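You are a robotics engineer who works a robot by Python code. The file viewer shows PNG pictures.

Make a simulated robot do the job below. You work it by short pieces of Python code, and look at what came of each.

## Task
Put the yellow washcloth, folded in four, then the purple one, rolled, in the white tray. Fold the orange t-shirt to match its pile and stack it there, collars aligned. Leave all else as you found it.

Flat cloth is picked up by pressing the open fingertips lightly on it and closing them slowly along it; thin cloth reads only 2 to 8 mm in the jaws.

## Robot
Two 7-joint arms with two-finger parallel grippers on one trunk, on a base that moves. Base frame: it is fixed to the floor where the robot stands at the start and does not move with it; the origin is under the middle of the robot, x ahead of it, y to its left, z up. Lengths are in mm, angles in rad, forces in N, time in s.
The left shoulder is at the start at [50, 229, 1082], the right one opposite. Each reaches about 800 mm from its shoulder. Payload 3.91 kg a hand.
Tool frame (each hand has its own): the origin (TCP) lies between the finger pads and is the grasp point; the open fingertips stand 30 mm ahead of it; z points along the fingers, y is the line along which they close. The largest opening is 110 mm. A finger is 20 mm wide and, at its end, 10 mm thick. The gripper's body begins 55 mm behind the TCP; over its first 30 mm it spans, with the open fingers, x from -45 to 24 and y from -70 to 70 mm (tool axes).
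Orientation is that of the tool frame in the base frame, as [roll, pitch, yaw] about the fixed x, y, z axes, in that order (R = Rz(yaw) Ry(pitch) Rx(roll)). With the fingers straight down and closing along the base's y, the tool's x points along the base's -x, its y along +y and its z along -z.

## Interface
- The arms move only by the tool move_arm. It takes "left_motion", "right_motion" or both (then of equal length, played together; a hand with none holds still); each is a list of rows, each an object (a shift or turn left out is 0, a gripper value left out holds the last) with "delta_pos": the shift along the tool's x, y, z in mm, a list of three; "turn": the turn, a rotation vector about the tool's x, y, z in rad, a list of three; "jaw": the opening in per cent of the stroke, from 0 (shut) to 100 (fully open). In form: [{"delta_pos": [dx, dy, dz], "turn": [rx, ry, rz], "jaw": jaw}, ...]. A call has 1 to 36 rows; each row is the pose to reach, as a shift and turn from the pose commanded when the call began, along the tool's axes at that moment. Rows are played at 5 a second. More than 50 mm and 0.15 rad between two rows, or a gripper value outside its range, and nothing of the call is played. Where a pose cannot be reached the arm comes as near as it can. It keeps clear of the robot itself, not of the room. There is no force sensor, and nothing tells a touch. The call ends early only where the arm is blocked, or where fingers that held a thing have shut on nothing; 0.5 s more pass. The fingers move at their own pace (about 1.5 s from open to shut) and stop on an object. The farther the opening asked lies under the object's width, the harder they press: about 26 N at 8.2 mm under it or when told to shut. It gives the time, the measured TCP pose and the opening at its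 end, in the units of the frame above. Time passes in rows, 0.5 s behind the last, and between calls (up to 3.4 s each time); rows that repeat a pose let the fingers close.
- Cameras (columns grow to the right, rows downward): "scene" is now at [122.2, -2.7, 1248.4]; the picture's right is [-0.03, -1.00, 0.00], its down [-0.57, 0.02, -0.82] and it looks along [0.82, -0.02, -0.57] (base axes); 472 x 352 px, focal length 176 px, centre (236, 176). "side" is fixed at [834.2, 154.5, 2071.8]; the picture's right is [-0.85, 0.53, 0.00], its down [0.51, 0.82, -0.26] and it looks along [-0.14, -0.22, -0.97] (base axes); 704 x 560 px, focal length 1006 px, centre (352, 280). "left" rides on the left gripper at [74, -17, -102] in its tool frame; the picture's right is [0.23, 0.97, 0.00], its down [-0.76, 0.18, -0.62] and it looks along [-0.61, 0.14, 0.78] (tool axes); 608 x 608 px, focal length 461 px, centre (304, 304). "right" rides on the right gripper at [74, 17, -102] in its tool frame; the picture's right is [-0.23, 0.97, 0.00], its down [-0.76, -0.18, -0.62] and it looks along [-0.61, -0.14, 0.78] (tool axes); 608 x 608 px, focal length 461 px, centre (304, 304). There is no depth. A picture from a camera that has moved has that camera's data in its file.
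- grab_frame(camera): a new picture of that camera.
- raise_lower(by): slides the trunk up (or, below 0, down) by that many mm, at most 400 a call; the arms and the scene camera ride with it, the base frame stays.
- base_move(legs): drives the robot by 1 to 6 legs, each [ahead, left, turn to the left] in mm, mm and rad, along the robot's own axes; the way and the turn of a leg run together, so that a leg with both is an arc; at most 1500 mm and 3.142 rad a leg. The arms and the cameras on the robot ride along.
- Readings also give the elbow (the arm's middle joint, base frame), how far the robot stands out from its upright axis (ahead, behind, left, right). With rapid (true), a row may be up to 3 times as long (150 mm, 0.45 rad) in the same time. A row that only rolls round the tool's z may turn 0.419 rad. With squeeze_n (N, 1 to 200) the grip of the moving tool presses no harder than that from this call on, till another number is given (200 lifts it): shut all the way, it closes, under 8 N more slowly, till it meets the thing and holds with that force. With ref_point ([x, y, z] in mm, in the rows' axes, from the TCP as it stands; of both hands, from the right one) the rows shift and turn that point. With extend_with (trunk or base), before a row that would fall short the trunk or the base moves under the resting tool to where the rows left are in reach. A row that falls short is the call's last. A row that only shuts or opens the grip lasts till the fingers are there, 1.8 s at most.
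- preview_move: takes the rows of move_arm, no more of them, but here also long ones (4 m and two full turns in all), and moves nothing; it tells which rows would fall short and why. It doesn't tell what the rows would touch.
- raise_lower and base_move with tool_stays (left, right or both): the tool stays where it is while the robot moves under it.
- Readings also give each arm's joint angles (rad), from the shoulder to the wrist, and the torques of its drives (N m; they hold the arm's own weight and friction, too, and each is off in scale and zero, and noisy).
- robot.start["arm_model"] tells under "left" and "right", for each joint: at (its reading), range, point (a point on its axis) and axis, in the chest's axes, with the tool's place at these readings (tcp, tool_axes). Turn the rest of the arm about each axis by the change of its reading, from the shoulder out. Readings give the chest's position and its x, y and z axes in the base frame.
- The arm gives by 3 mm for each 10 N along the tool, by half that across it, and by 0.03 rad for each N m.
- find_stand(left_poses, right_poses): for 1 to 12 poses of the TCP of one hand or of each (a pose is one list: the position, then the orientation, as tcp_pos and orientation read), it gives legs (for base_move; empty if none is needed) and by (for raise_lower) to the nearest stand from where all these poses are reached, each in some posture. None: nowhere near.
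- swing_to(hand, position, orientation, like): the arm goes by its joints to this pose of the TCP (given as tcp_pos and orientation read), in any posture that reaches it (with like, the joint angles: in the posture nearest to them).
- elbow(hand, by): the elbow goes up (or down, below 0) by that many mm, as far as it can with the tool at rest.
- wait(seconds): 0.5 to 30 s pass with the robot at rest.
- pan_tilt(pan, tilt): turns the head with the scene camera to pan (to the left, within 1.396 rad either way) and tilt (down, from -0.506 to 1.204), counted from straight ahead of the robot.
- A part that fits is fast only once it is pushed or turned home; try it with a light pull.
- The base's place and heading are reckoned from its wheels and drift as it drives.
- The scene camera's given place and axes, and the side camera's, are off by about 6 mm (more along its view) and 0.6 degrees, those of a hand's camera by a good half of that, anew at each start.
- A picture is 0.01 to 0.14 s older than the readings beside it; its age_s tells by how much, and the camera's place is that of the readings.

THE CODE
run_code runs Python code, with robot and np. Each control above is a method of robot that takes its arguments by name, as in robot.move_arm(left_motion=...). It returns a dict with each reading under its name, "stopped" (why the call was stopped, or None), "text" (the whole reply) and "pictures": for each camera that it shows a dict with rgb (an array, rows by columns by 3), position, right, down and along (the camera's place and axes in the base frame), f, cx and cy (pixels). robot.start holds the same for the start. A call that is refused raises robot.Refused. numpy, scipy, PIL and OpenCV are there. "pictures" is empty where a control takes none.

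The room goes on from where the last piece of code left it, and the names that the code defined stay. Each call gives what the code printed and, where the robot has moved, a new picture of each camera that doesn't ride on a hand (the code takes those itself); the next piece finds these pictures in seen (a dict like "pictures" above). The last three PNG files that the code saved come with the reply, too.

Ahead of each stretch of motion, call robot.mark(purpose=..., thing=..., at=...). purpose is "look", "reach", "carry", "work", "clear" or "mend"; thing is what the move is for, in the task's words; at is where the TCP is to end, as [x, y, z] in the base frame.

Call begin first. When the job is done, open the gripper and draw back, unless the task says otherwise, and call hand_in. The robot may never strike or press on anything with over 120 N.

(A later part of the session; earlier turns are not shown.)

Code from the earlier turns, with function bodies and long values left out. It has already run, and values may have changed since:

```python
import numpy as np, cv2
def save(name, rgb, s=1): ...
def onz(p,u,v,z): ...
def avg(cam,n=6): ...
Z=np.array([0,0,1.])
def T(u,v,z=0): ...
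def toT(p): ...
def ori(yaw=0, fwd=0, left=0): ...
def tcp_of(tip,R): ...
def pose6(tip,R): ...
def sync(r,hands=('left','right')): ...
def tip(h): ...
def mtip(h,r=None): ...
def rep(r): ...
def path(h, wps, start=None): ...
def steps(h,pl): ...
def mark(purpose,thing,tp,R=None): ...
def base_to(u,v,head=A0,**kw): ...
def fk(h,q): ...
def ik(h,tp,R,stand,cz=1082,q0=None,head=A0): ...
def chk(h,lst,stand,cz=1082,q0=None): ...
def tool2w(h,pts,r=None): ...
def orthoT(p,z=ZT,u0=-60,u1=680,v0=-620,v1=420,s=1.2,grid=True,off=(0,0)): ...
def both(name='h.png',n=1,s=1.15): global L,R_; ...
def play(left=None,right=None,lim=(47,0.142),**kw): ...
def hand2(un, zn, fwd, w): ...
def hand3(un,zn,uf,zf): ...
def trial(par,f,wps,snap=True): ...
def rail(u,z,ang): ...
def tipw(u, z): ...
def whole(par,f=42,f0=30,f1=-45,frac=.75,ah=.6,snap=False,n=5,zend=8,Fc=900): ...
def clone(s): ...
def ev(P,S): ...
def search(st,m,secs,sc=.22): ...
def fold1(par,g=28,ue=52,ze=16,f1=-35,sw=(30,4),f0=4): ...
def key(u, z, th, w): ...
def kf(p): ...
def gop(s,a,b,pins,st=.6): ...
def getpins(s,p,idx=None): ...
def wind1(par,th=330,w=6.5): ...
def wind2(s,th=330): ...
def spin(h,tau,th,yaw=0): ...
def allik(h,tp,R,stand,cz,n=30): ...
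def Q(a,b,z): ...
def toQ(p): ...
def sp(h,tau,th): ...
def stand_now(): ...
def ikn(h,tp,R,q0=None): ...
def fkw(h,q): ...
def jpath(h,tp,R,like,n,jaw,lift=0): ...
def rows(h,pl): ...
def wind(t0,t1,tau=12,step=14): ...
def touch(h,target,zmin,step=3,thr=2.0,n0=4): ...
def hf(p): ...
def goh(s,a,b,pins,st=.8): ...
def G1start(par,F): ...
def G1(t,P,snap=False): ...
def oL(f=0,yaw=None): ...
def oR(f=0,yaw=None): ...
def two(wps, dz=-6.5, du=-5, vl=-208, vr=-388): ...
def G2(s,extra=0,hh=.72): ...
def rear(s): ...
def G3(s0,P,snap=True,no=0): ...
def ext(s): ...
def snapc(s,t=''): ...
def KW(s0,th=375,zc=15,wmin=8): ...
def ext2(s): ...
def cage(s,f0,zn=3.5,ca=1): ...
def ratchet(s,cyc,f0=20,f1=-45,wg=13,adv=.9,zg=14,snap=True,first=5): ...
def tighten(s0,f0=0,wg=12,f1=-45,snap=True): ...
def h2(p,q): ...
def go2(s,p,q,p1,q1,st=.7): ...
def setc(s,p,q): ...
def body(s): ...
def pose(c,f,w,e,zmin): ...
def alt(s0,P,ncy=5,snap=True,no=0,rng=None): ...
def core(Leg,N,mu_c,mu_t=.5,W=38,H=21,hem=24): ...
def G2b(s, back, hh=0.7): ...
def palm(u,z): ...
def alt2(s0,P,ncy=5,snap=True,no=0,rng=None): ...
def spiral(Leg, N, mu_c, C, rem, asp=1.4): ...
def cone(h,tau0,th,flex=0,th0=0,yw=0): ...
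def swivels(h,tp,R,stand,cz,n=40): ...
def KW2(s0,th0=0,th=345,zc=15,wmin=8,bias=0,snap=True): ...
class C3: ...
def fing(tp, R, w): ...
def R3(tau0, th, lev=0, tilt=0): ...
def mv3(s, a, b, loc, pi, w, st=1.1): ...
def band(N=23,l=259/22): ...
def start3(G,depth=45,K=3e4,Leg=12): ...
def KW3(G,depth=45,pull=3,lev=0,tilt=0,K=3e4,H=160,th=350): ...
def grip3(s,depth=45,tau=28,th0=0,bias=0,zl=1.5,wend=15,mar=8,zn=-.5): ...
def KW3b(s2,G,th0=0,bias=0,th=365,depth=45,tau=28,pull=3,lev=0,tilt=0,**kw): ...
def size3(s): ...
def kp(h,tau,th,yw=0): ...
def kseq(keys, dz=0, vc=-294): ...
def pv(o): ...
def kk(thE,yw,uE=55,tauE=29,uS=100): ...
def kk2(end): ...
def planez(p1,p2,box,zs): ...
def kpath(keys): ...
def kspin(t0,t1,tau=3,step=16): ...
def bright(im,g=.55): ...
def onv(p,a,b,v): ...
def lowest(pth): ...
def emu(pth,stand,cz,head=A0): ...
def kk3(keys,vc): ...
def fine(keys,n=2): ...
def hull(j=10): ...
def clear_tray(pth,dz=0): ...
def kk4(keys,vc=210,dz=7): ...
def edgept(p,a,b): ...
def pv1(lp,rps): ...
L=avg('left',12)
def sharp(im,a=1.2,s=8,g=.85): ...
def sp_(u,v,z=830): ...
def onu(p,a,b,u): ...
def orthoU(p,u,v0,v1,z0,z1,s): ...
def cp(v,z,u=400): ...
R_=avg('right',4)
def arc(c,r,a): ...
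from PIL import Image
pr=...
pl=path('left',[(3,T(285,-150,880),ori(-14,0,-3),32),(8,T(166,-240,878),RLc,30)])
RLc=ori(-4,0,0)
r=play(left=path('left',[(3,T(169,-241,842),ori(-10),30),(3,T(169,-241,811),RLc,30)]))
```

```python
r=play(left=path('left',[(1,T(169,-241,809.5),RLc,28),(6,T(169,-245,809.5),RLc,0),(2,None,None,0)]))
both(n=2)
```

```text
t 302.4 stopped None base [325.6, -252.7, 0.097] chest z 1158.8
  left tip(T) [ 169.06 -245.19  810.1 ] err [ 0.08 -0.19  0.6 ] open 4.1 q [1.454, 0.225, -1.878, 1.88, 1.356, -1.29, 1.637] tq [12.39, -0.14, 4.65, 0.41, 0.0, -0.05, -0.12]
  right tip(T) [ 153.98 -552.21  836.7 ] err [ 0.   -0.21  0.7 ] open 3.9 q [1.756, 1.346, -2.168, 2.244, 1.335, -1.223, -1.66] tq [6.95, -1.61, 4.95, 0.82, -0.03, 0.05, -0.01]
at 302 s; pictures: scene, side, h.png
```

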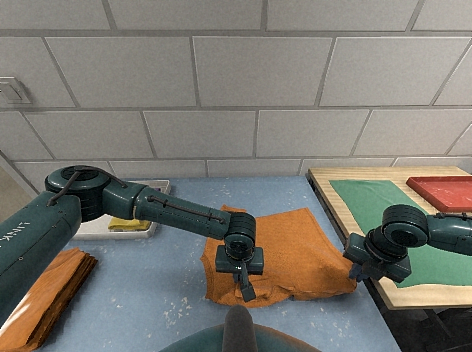

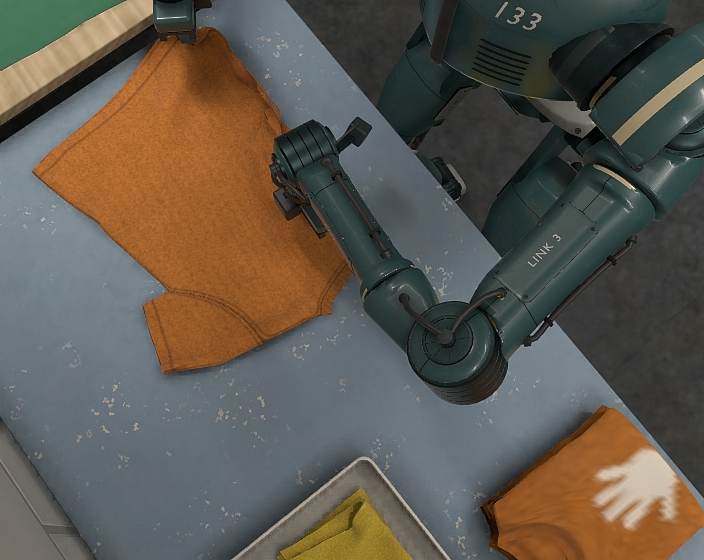

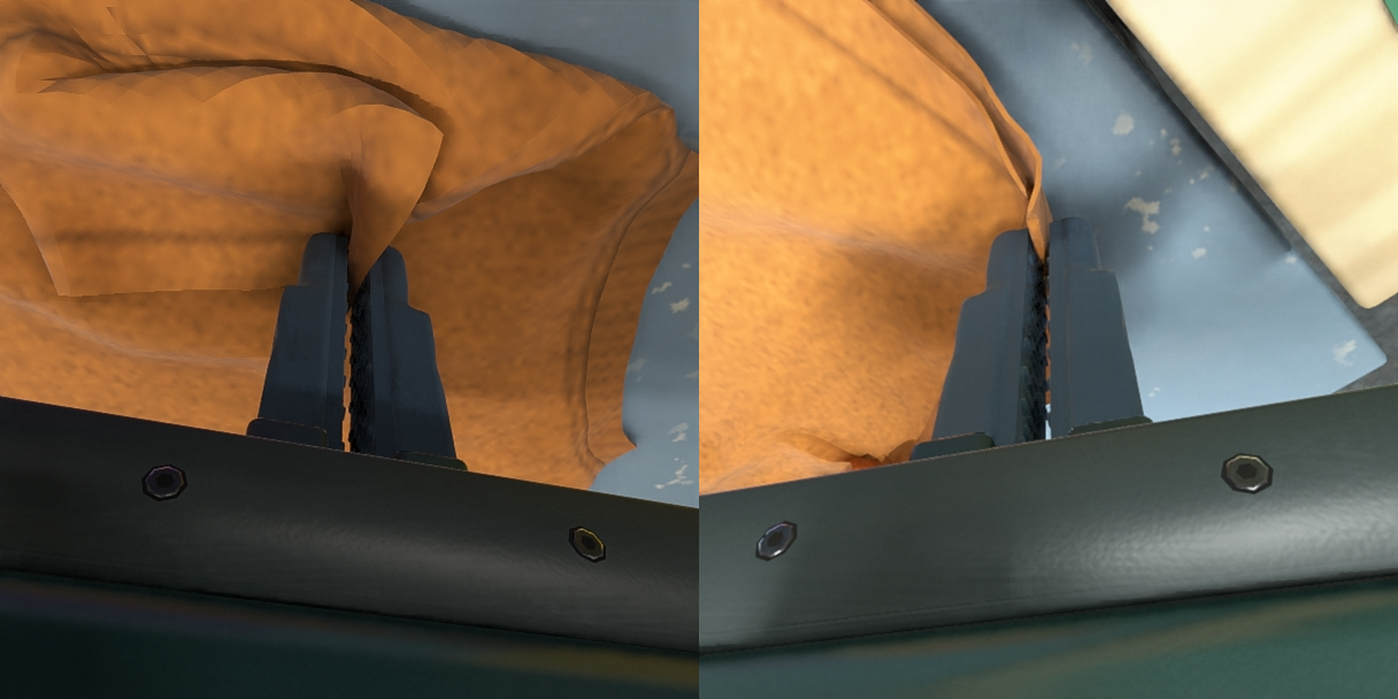

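```python
th=np.radians(11.6);eS=np.array([np.cos(th),np.sin(th)]);dS=np.array([np.sin(th),-np.cos(th)])
def SP(s,t,dz,h):
    p=(135.7-s)*eS+(175+t)*dS
    return T(p[0]+10,p[1]+10,804+dz) if h=='left' else T(p[0]+8,p[1]+5,799+dz)
print(toT(SP(182,110,113,'left')),toT(SP(136,414,54,'right')))
pl=path('left',[(3,T(152,-254,878),ori(-22,-5),0),(3,T(98,-267,930),ori(-48,-14),0),(4,SP(182,110,113,'left'),ori(-70,-22),0)])
pr=path('right',[(4,T(148,-556,845),ori(143,-3),0),(6,SP(136,414,54,'right'),ori(130,-10),0)])
print([round(np.linalg.norm(a[0]-b[0]-Z*5)) for a,b in zip(pl,pr)])
r=play(left=pl,right=pr,preview=True)
if 'every row' in r['text']:
    mark('work',"orange t-shirt, near side",pl[-1][0],pl[-1][1])
    r=play(left=pl,right=pr)
    both(n=3)
    S=avg('side',4);save('o.png',orthoT(S,z=806,u0=-40,u1=480,v0=-620,v1=-60,s=2.0))
```

```text
[  21.95 -278.49  917.  ] [ 126.14 -572.03  853.  ]
[305, 303, 302, 302, 304, 306, 307, 310, 313, 317]
{'left': (np.float64(24.9), 0.109), 'right': (np.float64(5.6), 0.043)} 13
every row is in reach
t 305.5 stopped None base [325.5, -252.7, 0.097] chest z 1158.9
  left tip(T) [  22.06 -279.01  917.42] err [ 0.16 -0.51  0.42] open 3.9 q [1.463, 0.12, -1.618, 2.049, 1.812, -1.431, 0.686] tq [11.05, 0.15, 4.92, 0.09, 0.5, -0.05, -0.11]
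  right tip(T) [ 125.36 -571.97  854.16] err [-0.78 -0.02  1.16] open 3.9 q [1.768, 1.396, -2.114, 2.201, 1.52, -1.391, -1.473] tq [6.83, -2.11, 5.13, 0.38, 0.17, -0.17, -0.07]
at 306 s; pictures: scene, side, h.png, o.png
```

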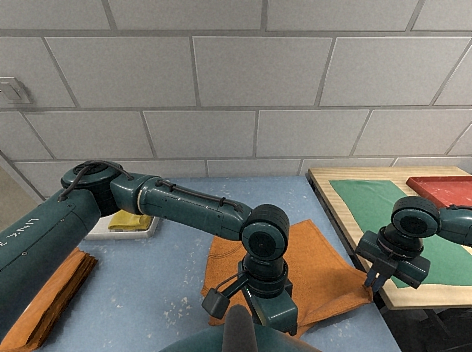

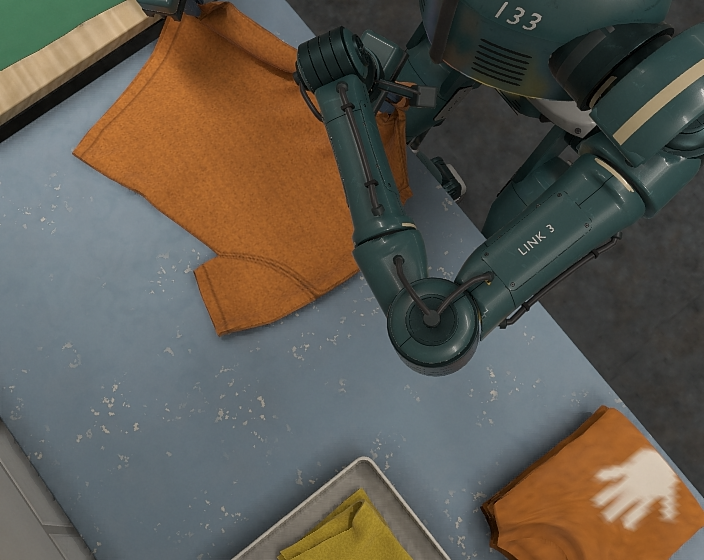

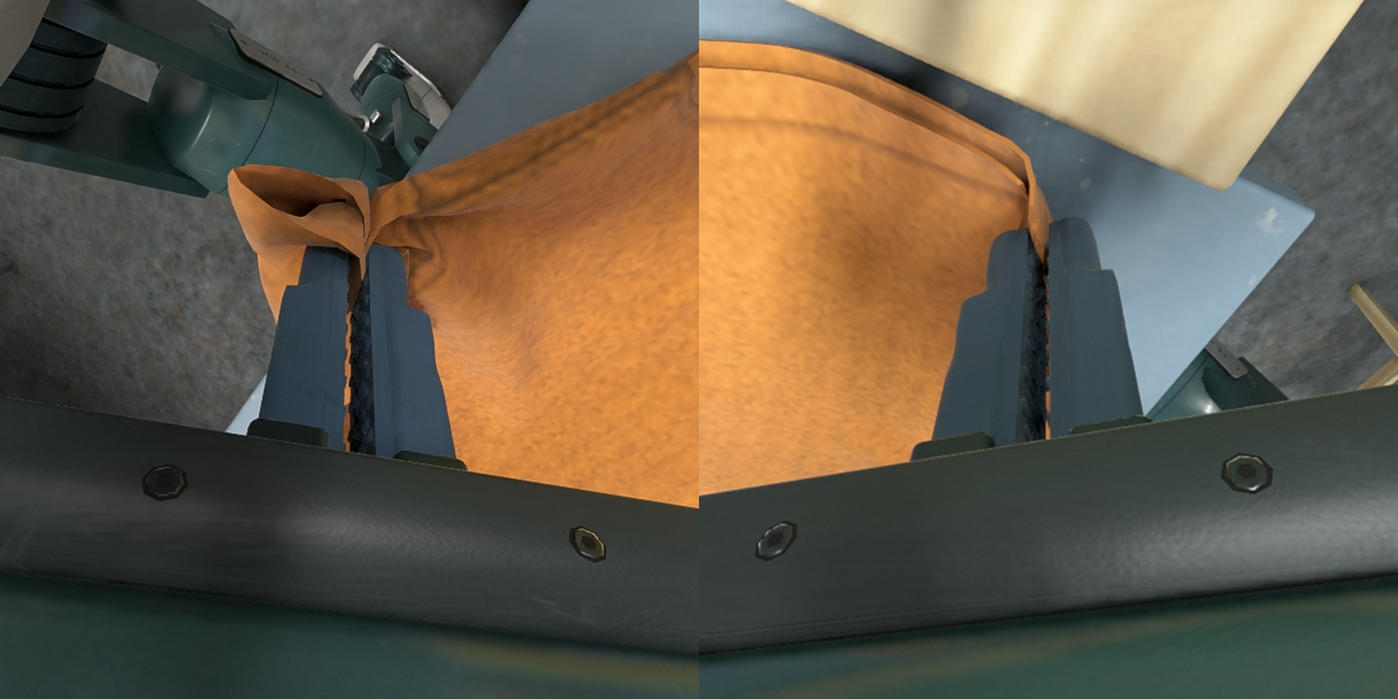

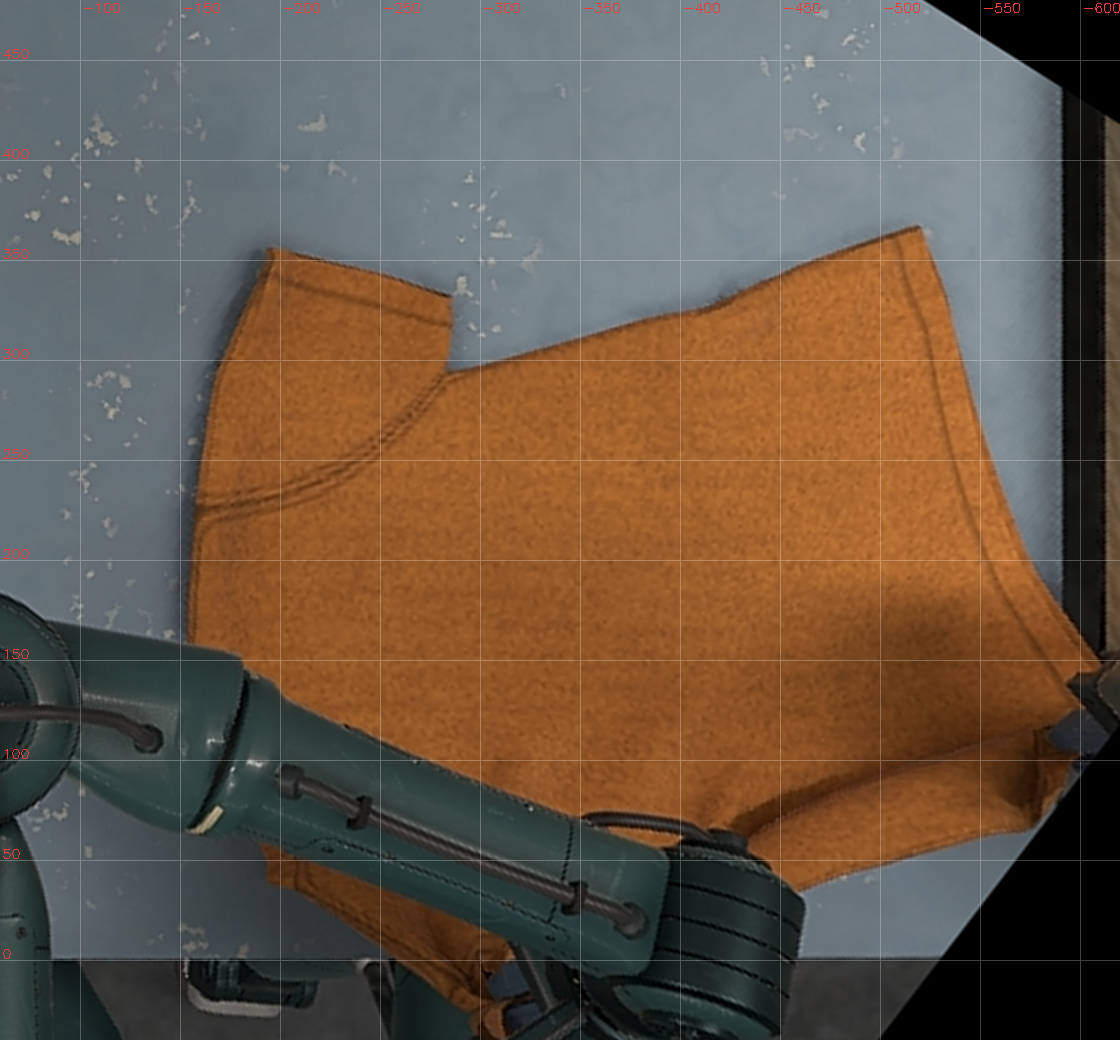

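```python
print('wood corner',toT(onz(R_,(1228-699)/1.15,188/1.15,840)),toT(onz(R_,(790-699)/1.15,0,840)))
Rl=ori(-75,-28);Rr=ori(115,-8)
pl=path('left',[(5,T(-12,-243,858),Rl,0),(3,T(-14,-241,858),Rl,30)])
pr=path('right',[(5,T(116,-562,838),Rr,0),(3,T(116,-561,840),Rr,26)])
r=play(left=pl,right=pr,preview=True)
if 'every row' in r['text']:
    mark('mend',"orange t-shirt, near side",pl[-1][0],pl[-1][1])
    r=play(left=pl,right=pr)
    both(n=2)
```

```text
wood corner [  81.49 -608.83  840.  ] [ 201.11 -604.23  840.  ]
{'left': (np.float64(23.5), 0.027), 'right': (np.float64(6.6), 0.053)} 8
every row is in reach
t 308.1 stopped None base [325.6, -252.7, 0.097] chest z 1159.5
  left tip(T) [ -13.36 -241.7   857.86] err [ 0.71 -0.63 -0.14] open 30.4 q [1.326, 0.23, -1.765, 2.135, 1.707, -1.328, 0.552] tq [10.35, -0.83, 4.28, 1.16, 0.44, 0.05, -0.12]
  right tip(T) [ 115.72 -560.67  840.19] err [-0.31  0.3   0.19] open 25.9 q [1.714, 1.401, -2.119, 2.26, 1.433, -1.333, -1.145] tq [6.5, -1.62, 5.2, 1.09, 0.14, -0.08, 0.0]
at 308 s; pictures: scene, side, h.png
```

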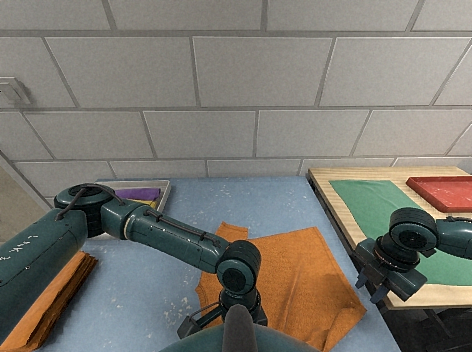

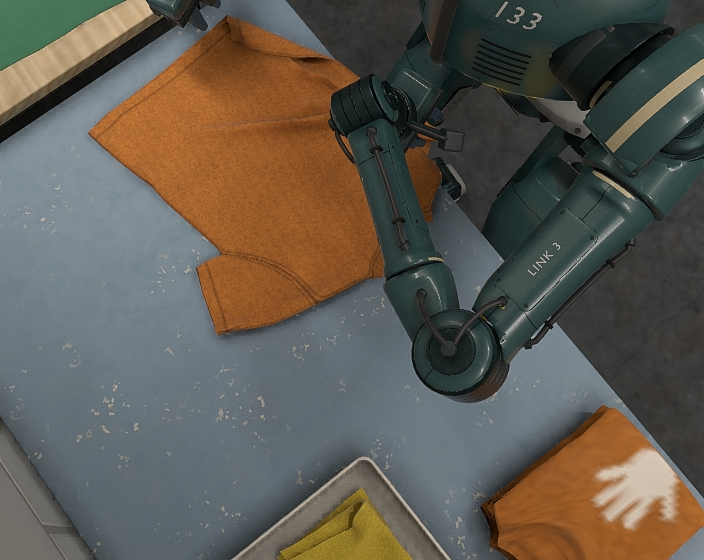

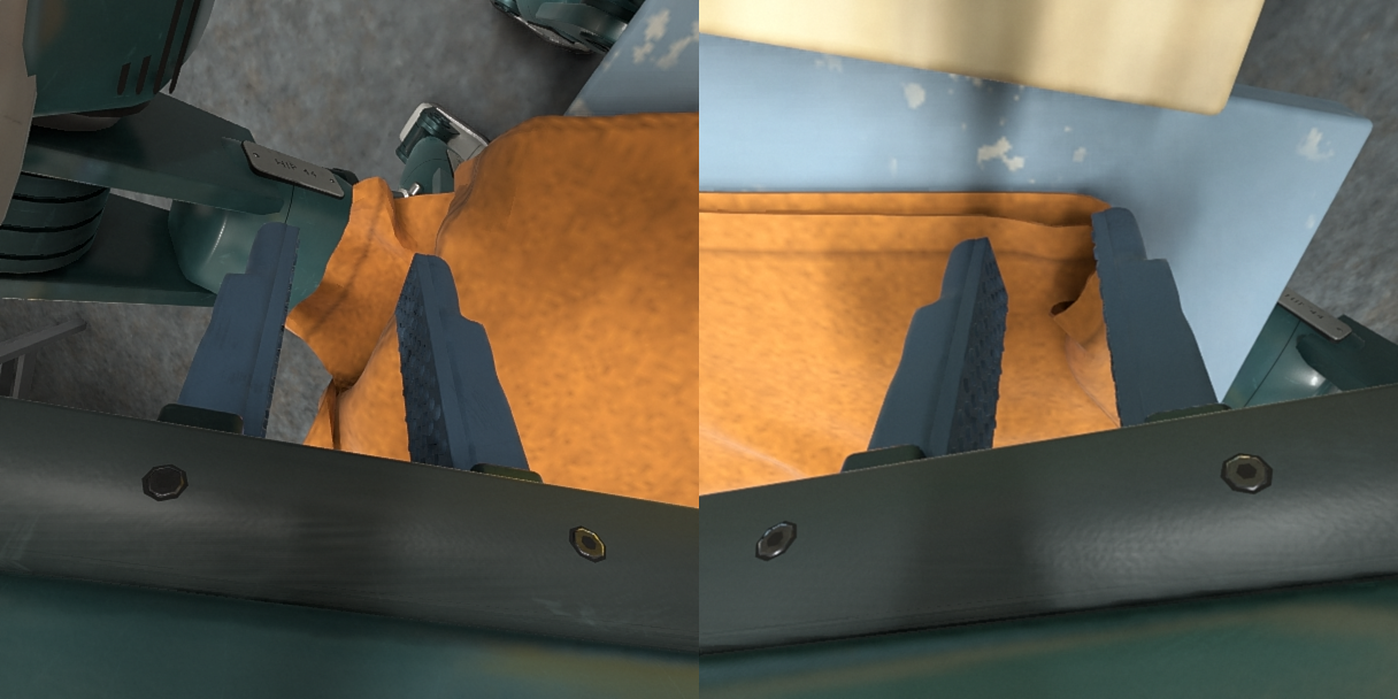

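```python
S=avg('side',4);save('o.png',orthoT(S,z=806,u0=-60,u1=420,v0=-620,v1=-80,s=2.2))
```

```text
at 308 s; pictures: o.png
```

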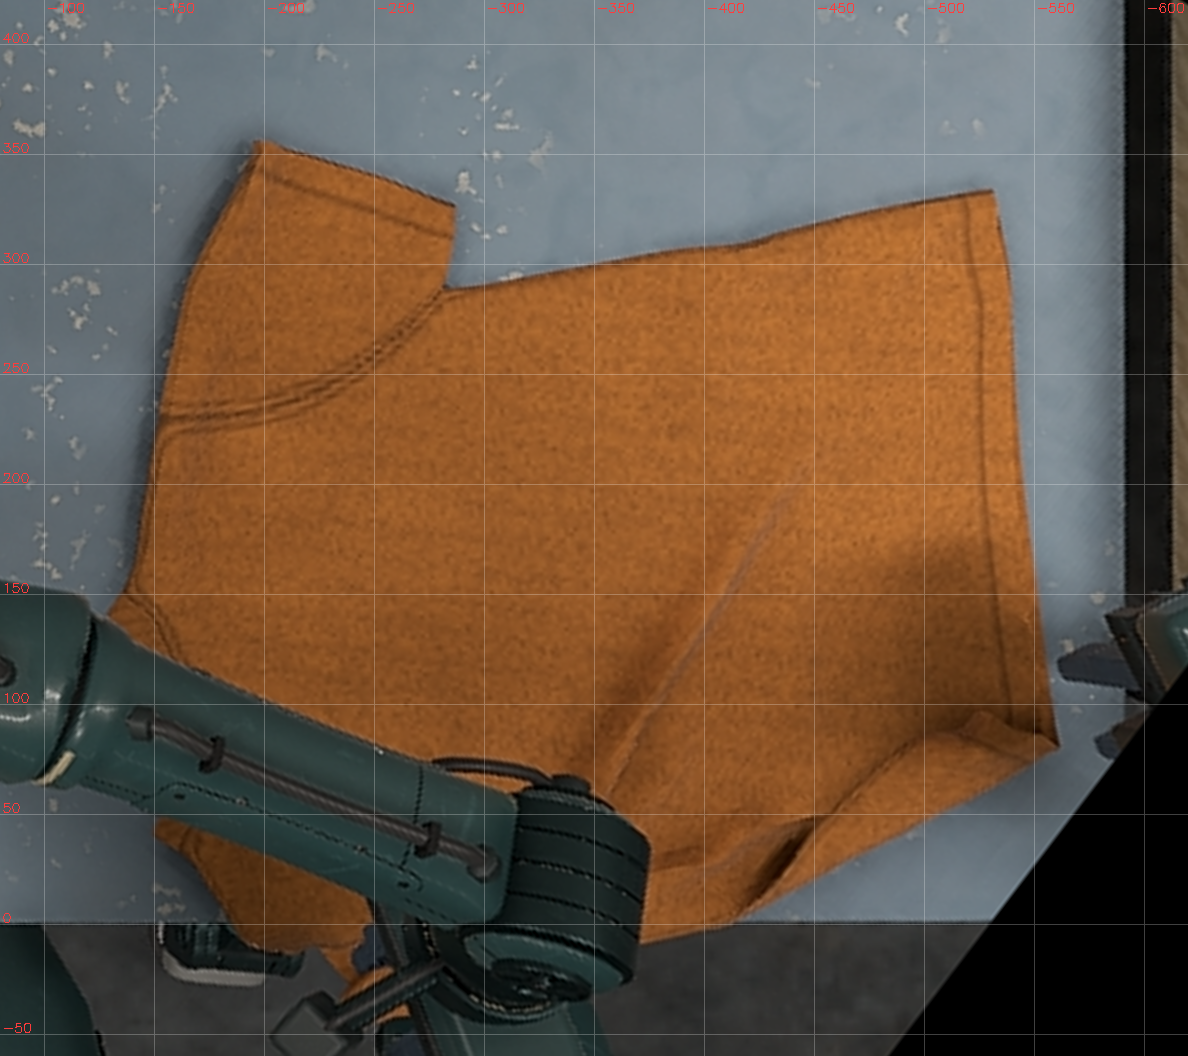

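```python
RLf=ori(-67,0,0);RRf=ori(56,0,0)
pl=path('left',[(3,T(45,-236,885),ori(-73,-21),32),(9,T(346,-194,858),RLf,32)])
pr=path('right',[(3,T(145,-552,872),ori(102,-6),30),(9,T(323,-515,853),RRf,32)])
r=play(left=pl,right=pr,preview=True)
if 'every row' in r['text']:
    mark('reach',"orange t-shirt, far cuff and hem corner",T(346,-194,804),RLf)
    r=play(left=pl,right=pr)
    both(n=3)
    S=avg('side',4);save('o.png',orthoT(S,z=806,u0=-60,u1=420,v0=-620,v1=-80,s=2.2))
```

```text
{'left': (np.float64(42.6), 0.042), 'right': (np.float64(27.2), 0.09)} 12
every row is in reach
t 311.3 stopped None base [325.5, -252.7, 0.097] chest z 1160.6
  left tip(T) [ 346.41 -194.32  858.5 ] err [ 0.44 -0.28  0.5 ] open 30.4 q [1.48, 0.274, -1.703, 1.332, 1.525, -1.395, -0.099] tq [16.69, 0.72, 4.69, 0.07, -0.12, -0.03, -0.05]
  right tip(T) [ 323.2  -514.69  853.5 ] err [0.17 0.33 0.5 ] open 31.9 q [1.66, 0.864, -1.974, 1.616, 1.62, -1.23, -0.246] tq [13.21, 0.09, 6.05, -0.1, -0.06, 0.13, -0.04]
at 311 s; pictures: scene, side, h.png, o.png
```

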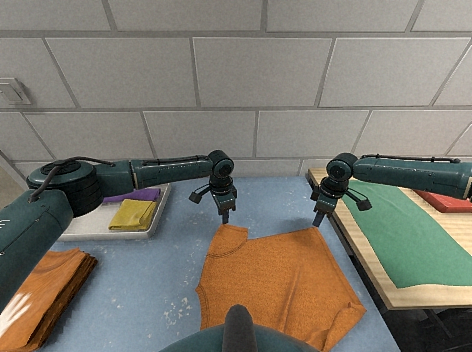

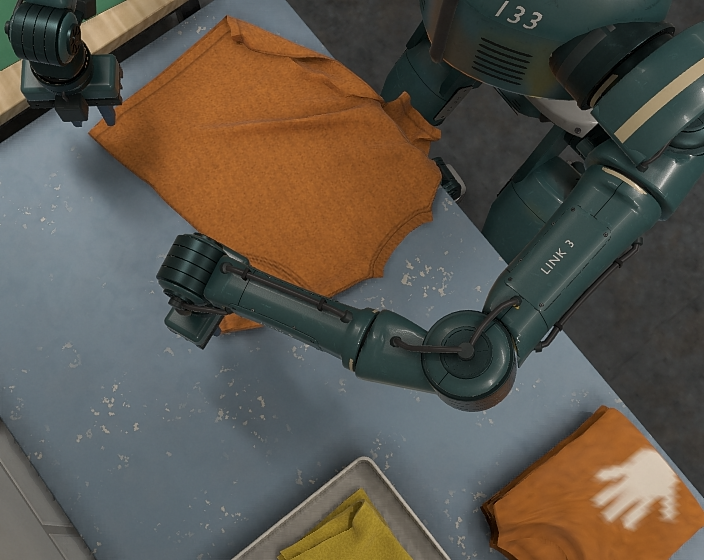

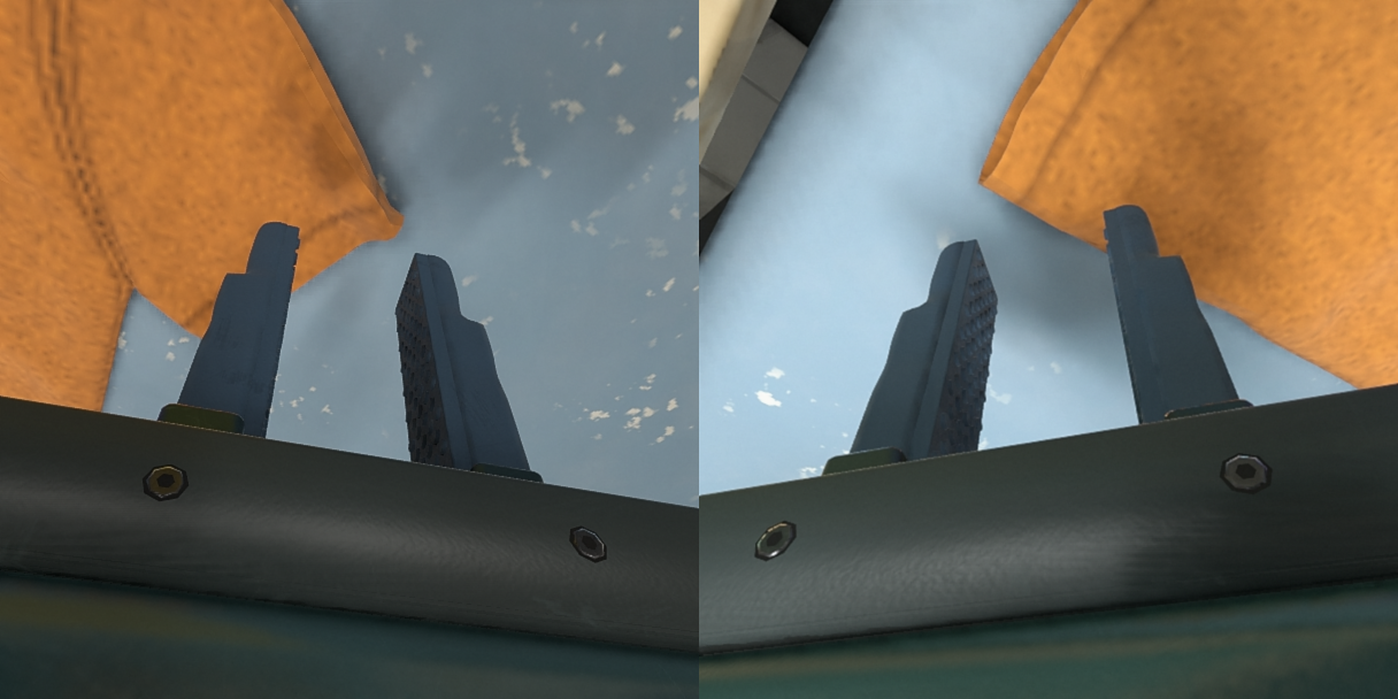

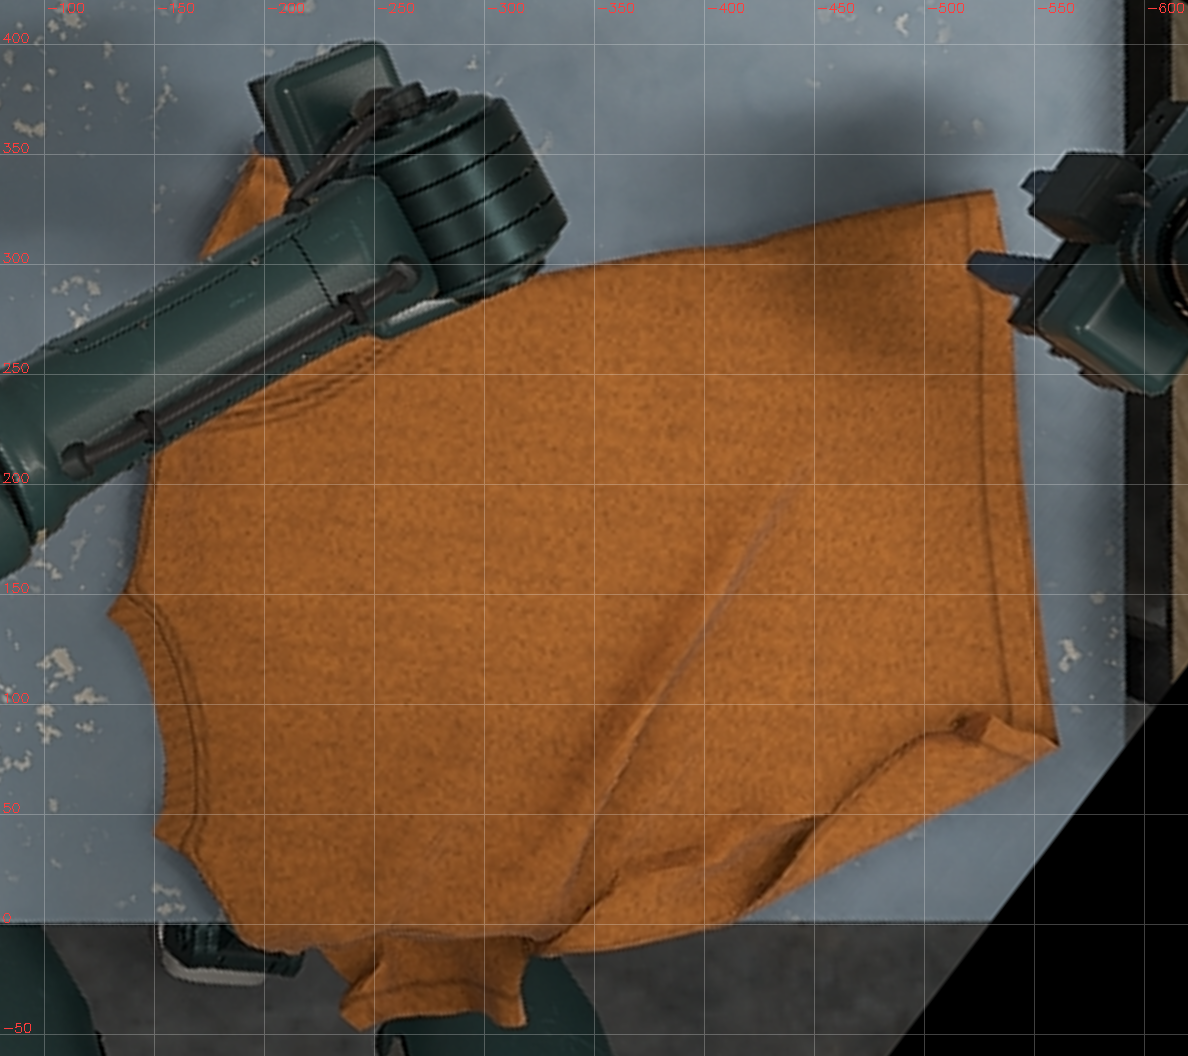

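```python
S2=S
cl=toT(onz(L,399/1.15,230/1.15,807));cr=toT(onz(R_,(979-699)/1.15,182/1.15,801))
print(cl,cr)
print([np.round(toT(onz(L,x/1.15,y/1.15,807)),0) for x,y in ((285,0),(300,285),(200,337),(135,290))])
print([np.round(toT(onz(R_,(x-699)/1.15,y/1.15,801)),0) for x,y in ((1025,75),(1077,0),(1100,248),(1350,385))])
gl=cl[:2]+23*np.array([-0.92,-0.39]);gr=cr[:2]+23*np.array([-0.83,0.56])
print(gl,gr)
r=play(left=path('left',[(5,T(*gl,803),RLf,33)]),right=path('right',[(5,T(*gr,798),RRf,32)]))
both(n=2)
```

```text
[ 369.28 -193.45  807.  ] [ 335.73 -535.47  801.  ]
[array([ 297., -157.,  807.]), array([ 352., -236.,  807.]), array([ 332., -283.,  807.]), array([ 300., -277.,  807.])]
[array([ 299., -546.,  801.]), array([ 274., -548.,  801.]), array([ 325., -485.,  801.]), array([ 294., -347.,  801.])]
[ 348.12 -202.42] [ 316.64 -522.59]
t 312.9 stopped None base [325.6, -252.7, 0.097] chest z 1158.8
  left tip(T) [ 348.59 -202.4   806.8 ] err [0.47 0.07 3.8 ] open 30.5 q [1.41, 0.216, -1.759, 1.239, 1.492, -1.306, -0.117] tq [13.17, -0.1, 3.25, -0.1, 0.07, 0.06, -0.1]
  right tip(T) [ 315.95 -522.16  799.3 ] err [-0.73  0.36  1.3 ] open 31.8 q [1.578, 0.85, -2.033, 1.581, 1.574, -1.112, -0.253] tq [12.75, 0.48, 4.87, 0.01, 0.06, -0.02, 0.0]
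at 313 s; pictures: scene, side, h.png
```

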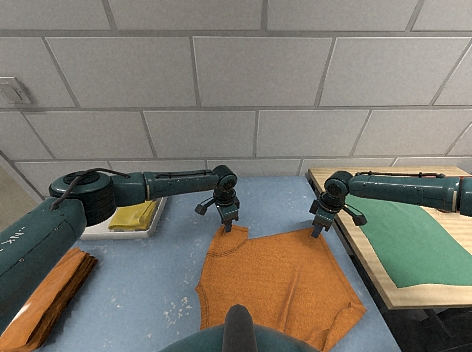

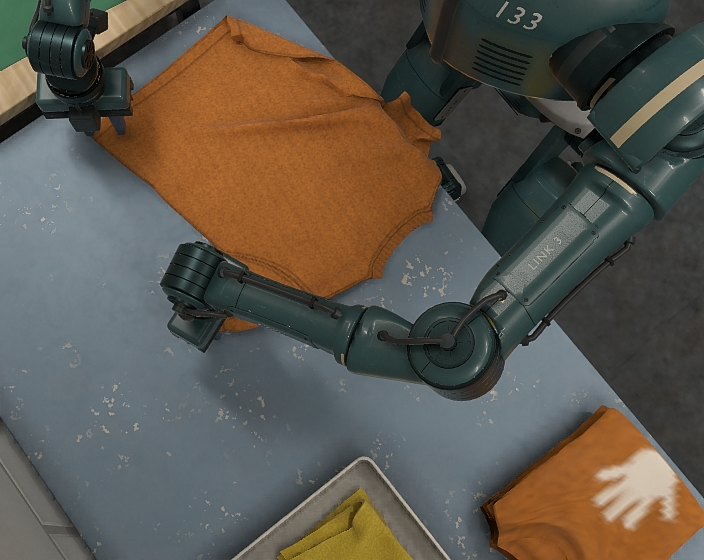

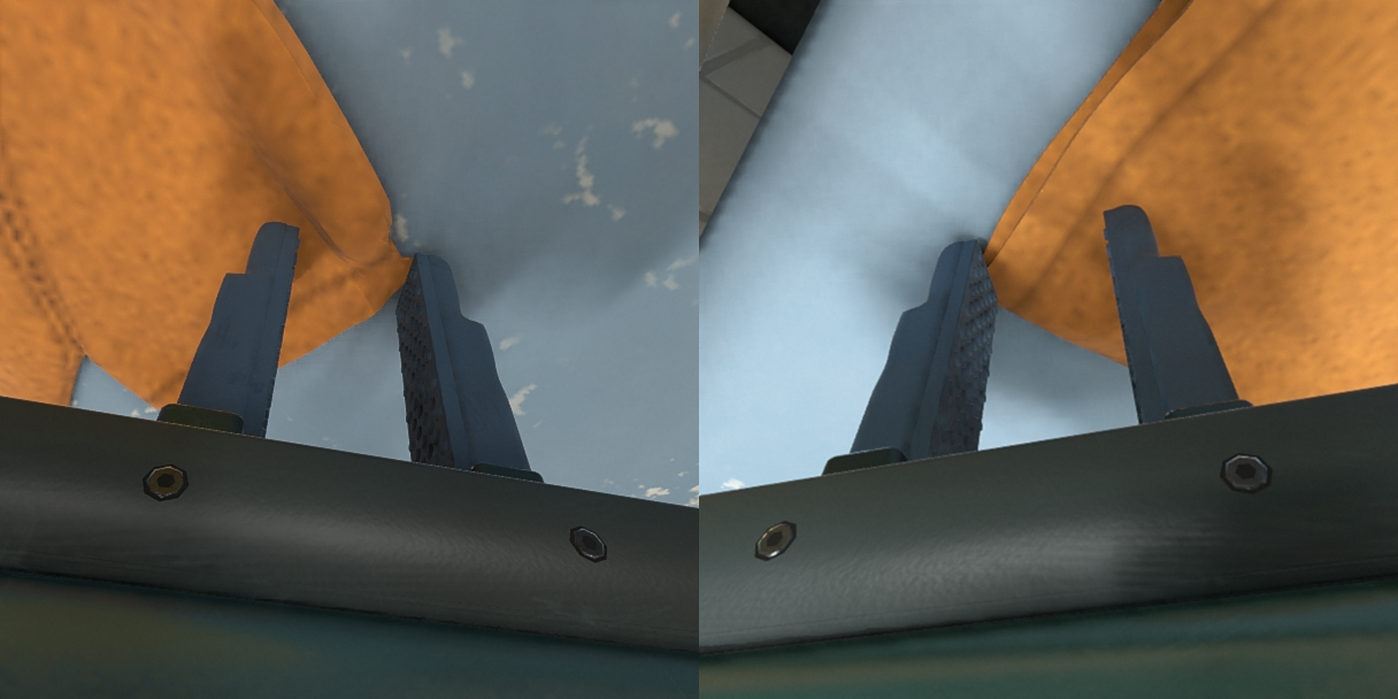

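```python
r=play(left=path('left',[(1,T(*gl,804.5),RLf,29),(6,None,None,0),(2,None,None,0)]),right=path('right',[(1,T(*gr,797),RRf,30),(6,None,None,0),(2,None,None,0)]))
both(n=2)
```

```text
t 316.0 stopped None base [325.6, -252.7, 0.097] chest z 1158.6
  left tip(T) [ 348.36 -202.83  807.1 ] err [ 0.28 -0.38  2.6 ] open 3.2 q [1.408, 0.215, -1.758, 1.237, 1.492, -1.309, -0.12] tq [14.65, 0.2, 3.6, -0.45, -0.1, -0.13, -0.11]
  right tip(T) [ 316.51 -522.38  799.  ] err [-0.15  0.19  2.  ] open 2.1 q [1.574, 0.85, -2.028, 1.576, 1.578, -1.114, -0.258] tq [11.32, -0.15, 4.65, -0.44, -0.1, 0.07, 0.02]
at 316 s; pictures: scene, side, h.png
```

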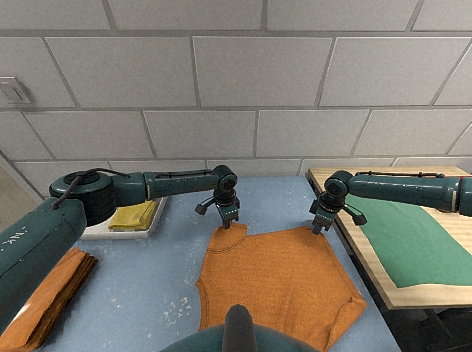

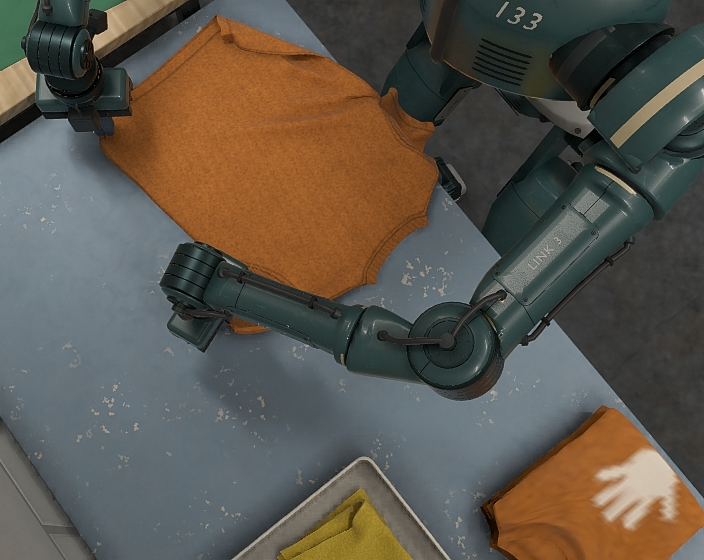

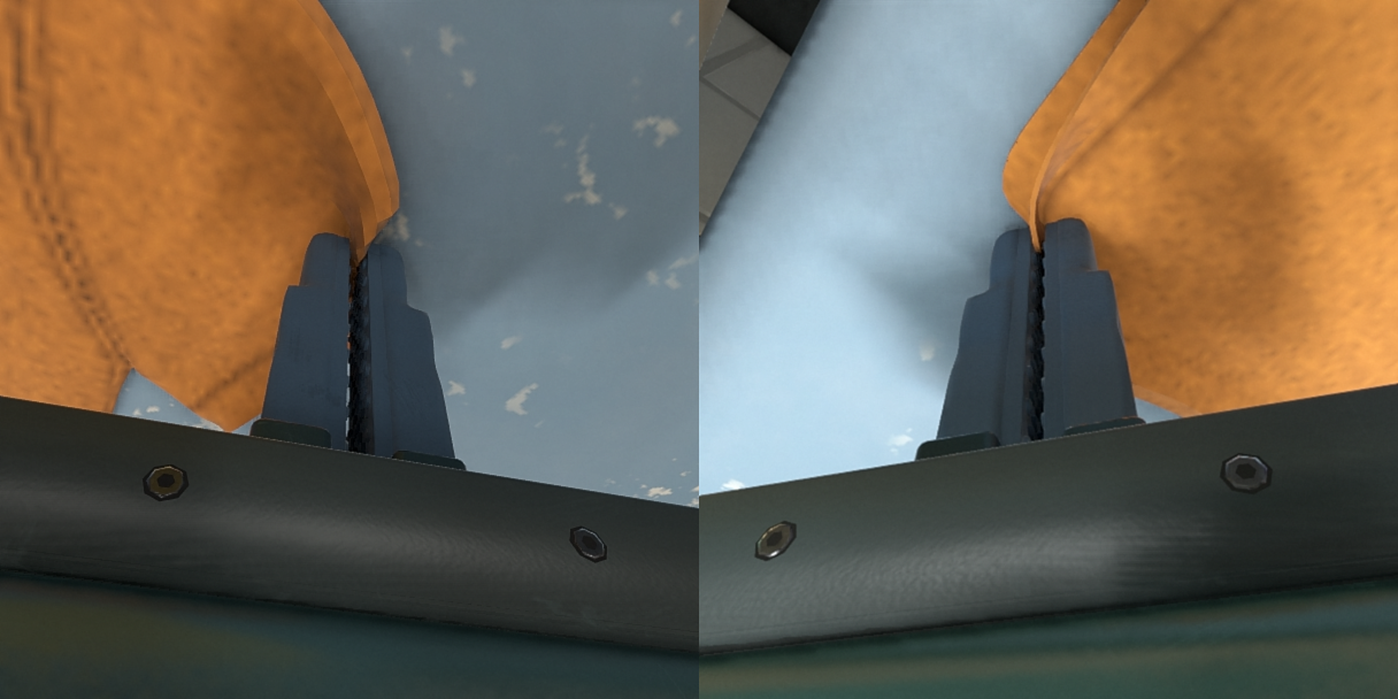

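```python
d=np.array([142,66.])
pl=path('left',[(2,T(*(gl+0.06*d),817),ori(-67,1),0),(9,T(*(gl+d),820),ori(-70,18),0)])
pr=path('right',[(2,T(*(gr+0.06*d),810),ori(56,1),0),(9,T(*(gr+d),813),ori(62,12),0)])
r=play(left=pl,right=pr,preview=True)
if 'every row' in r['text']:
    mark('work',"orange t-shirt",pl[-1][0],pl[-1][1])
    r=play(left=pl,right=pr)
    both(n=2)
    S=avg('side',4);save('o.png',orthoT(S,z=806,u0=-20,u1=540,v0=-570,v1=-10,s=2.1))
```

```text
{'left': (np.float64(24.0), 0.033), 'right': (np.float64(24.3), 0.024)} 11
every row is in reach
t 318.7 stopped None base [325.6, -252.7, 0.097] chest z 1159.9
  left tip(T) [ 490.29 -135.74  820.49] err [0.11 0.69 0.49] open 3.0 q [1.41, 0.208, -1.749, 0.895, 1.349, -1.073, -0.435] tq [17.66, -0.05, 4.02, -1.23, -0.39, 0.19, -0.12]
  right tip(T) [ 458.52 -456.46  814.17] err [-0.13  0.11  1.17] open 2.0 q [1.499, 0.483, -1.915, 1.077, 1.562, -1.037, -0.443] tq [16.48, 0.7, 4.81, -0.64, -0.21, 0.33, -0.01]
at 324 s; pictures: scene, side, h.png, o.png
```

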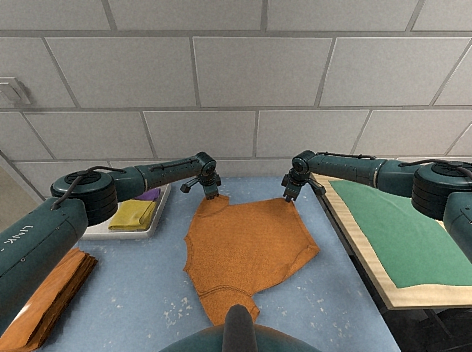

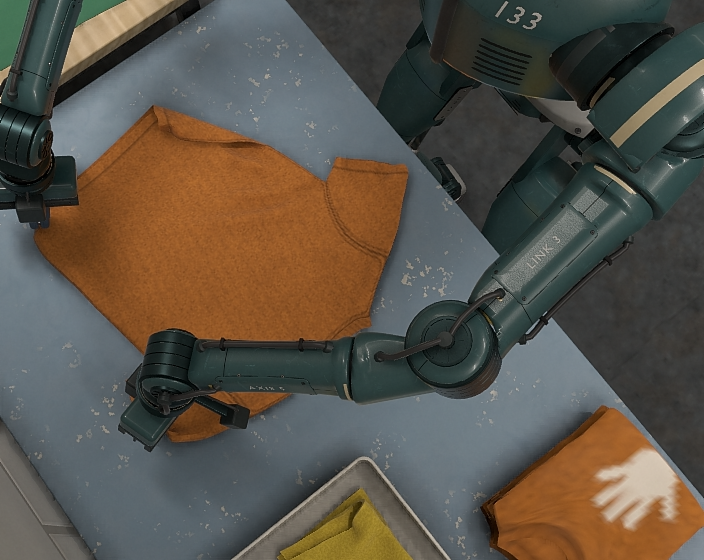

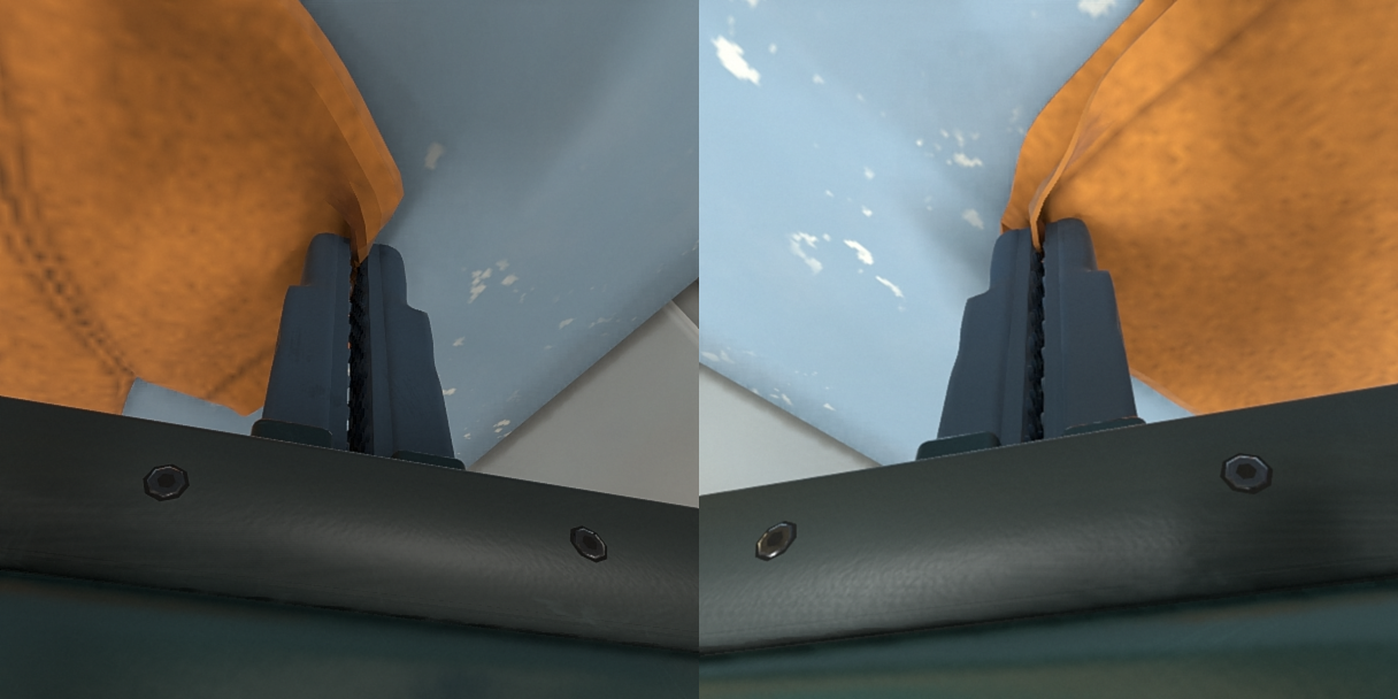

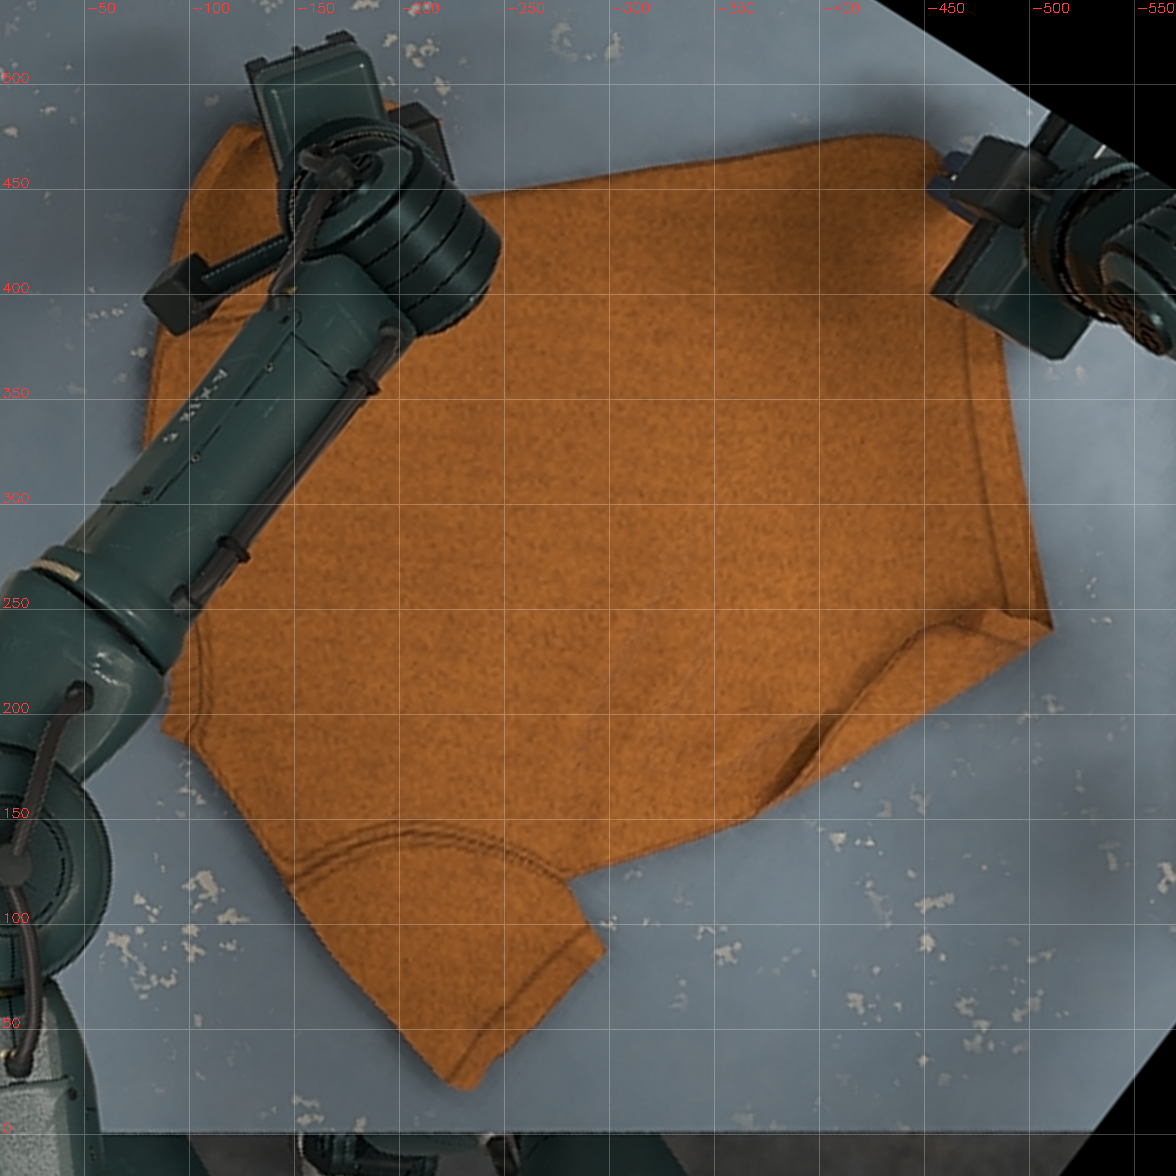

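```python
th=np.radians(12.8);eS=np.array([np.cos(th),np.sin(th)]);dS=np.array([np.sin(th),-np.cos(th)])
l0=toT(tip('left'))[:2];r0=toT(tip('right'))[:2]
def arc(p0,D,z0,z1,H,yaws,fw,lf,n=12):
    w=[]
    for k,a in enumerate(np.radians([30,60,90,120,150,180])):
        f=(1-np.cos(a))/2
        w.append((n//6,T(*(p0-eS*D*f),z0+(z1-z0)*f+H*np.sin(a)),ori(np.interp(k+1,[0,6],yaws),np.interp(k+1,[0,3,6],fw),np.interp(k+1,[0,3,6],lf)),0))
    return w
pl=path('left',arc(l0,236,820,826,88,(-70,-86),(18,20,32),(0,0,2),n=12))
pr=path('right',arc(r0,57,813,819,27,(62,142),(12,12,16),(0,6,20),n=12))
print([round(np.linalg.norm(a[0]-b[0]-Z*6)) for a,b in zip(pl,pr)])
r=play(left=pl,right=pr,preview=True)
if 'every row' in r['text']:
    mark('work',"orange t-shirt, far side fold",pl[-1][0],pl[-1][1])
    r=play(left=pl,right=pr)
    both(n=2)
    S=avg('side',4)
    def guide(S,c=(243,-72.5),ang=12.8,u0=-20,u1=540,v0=-570,v1=-10,s=2.1,hw=90,z=808):
        im=orthoT(S,z=z,u0=u0,u1=u1,v0=v0,v1=v1,s=s).astype(np.uint8).copy()
        a=np.radians(ang);e=np.array([np.cos(a),np.sin(a)]);d=np.array([np.sin(a),-np.cos(a)])
        for x in (-hw,0,hw):
            for t in range(-20,450,16):
                p=np.array(c)+e*x+d*t;cv2.circle(im,(int((v1-p[1])*s),int((u1-p[0])*s)),1,(0,255,255),-1)
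        return im
    save('o.png',guide(S))
```

```text
[321, 320, 318, 315, 313, 312, 311, 312, 313, 314, 314, 315]
{'left': (np.float64(31.8), 0.042), 'right': (np.float64(8.1), 0.127)} 12
every row is in reach
t 331.1 stopped None base [325.6, -252.7, 0.097] chest z 1160.1
  left tip(T) [ 259.44 -189.13  826.09] err [-0.49 -0.47  0.09] open 2.9 q [1.485, 0.346, -2.007, 2.047, 0.721, -1.393, 0.436] tq [13.07, 0.6, 4.9, 0.73, -0.4, -0.32, -0.19]
  right tip(T) [ 403.   -470.2   819.34] err [ 0.04 -0.98  0.34] open 1.9 q [1.422, 0.846, -1.805, 1.417, 1.719, -0.801, -2.04] tq [14.09, 1.07, 6.45, 0.3, 0.04, 0.47, -0.04]
at 336 s; pictures: scene, side, h.png, o.png
```

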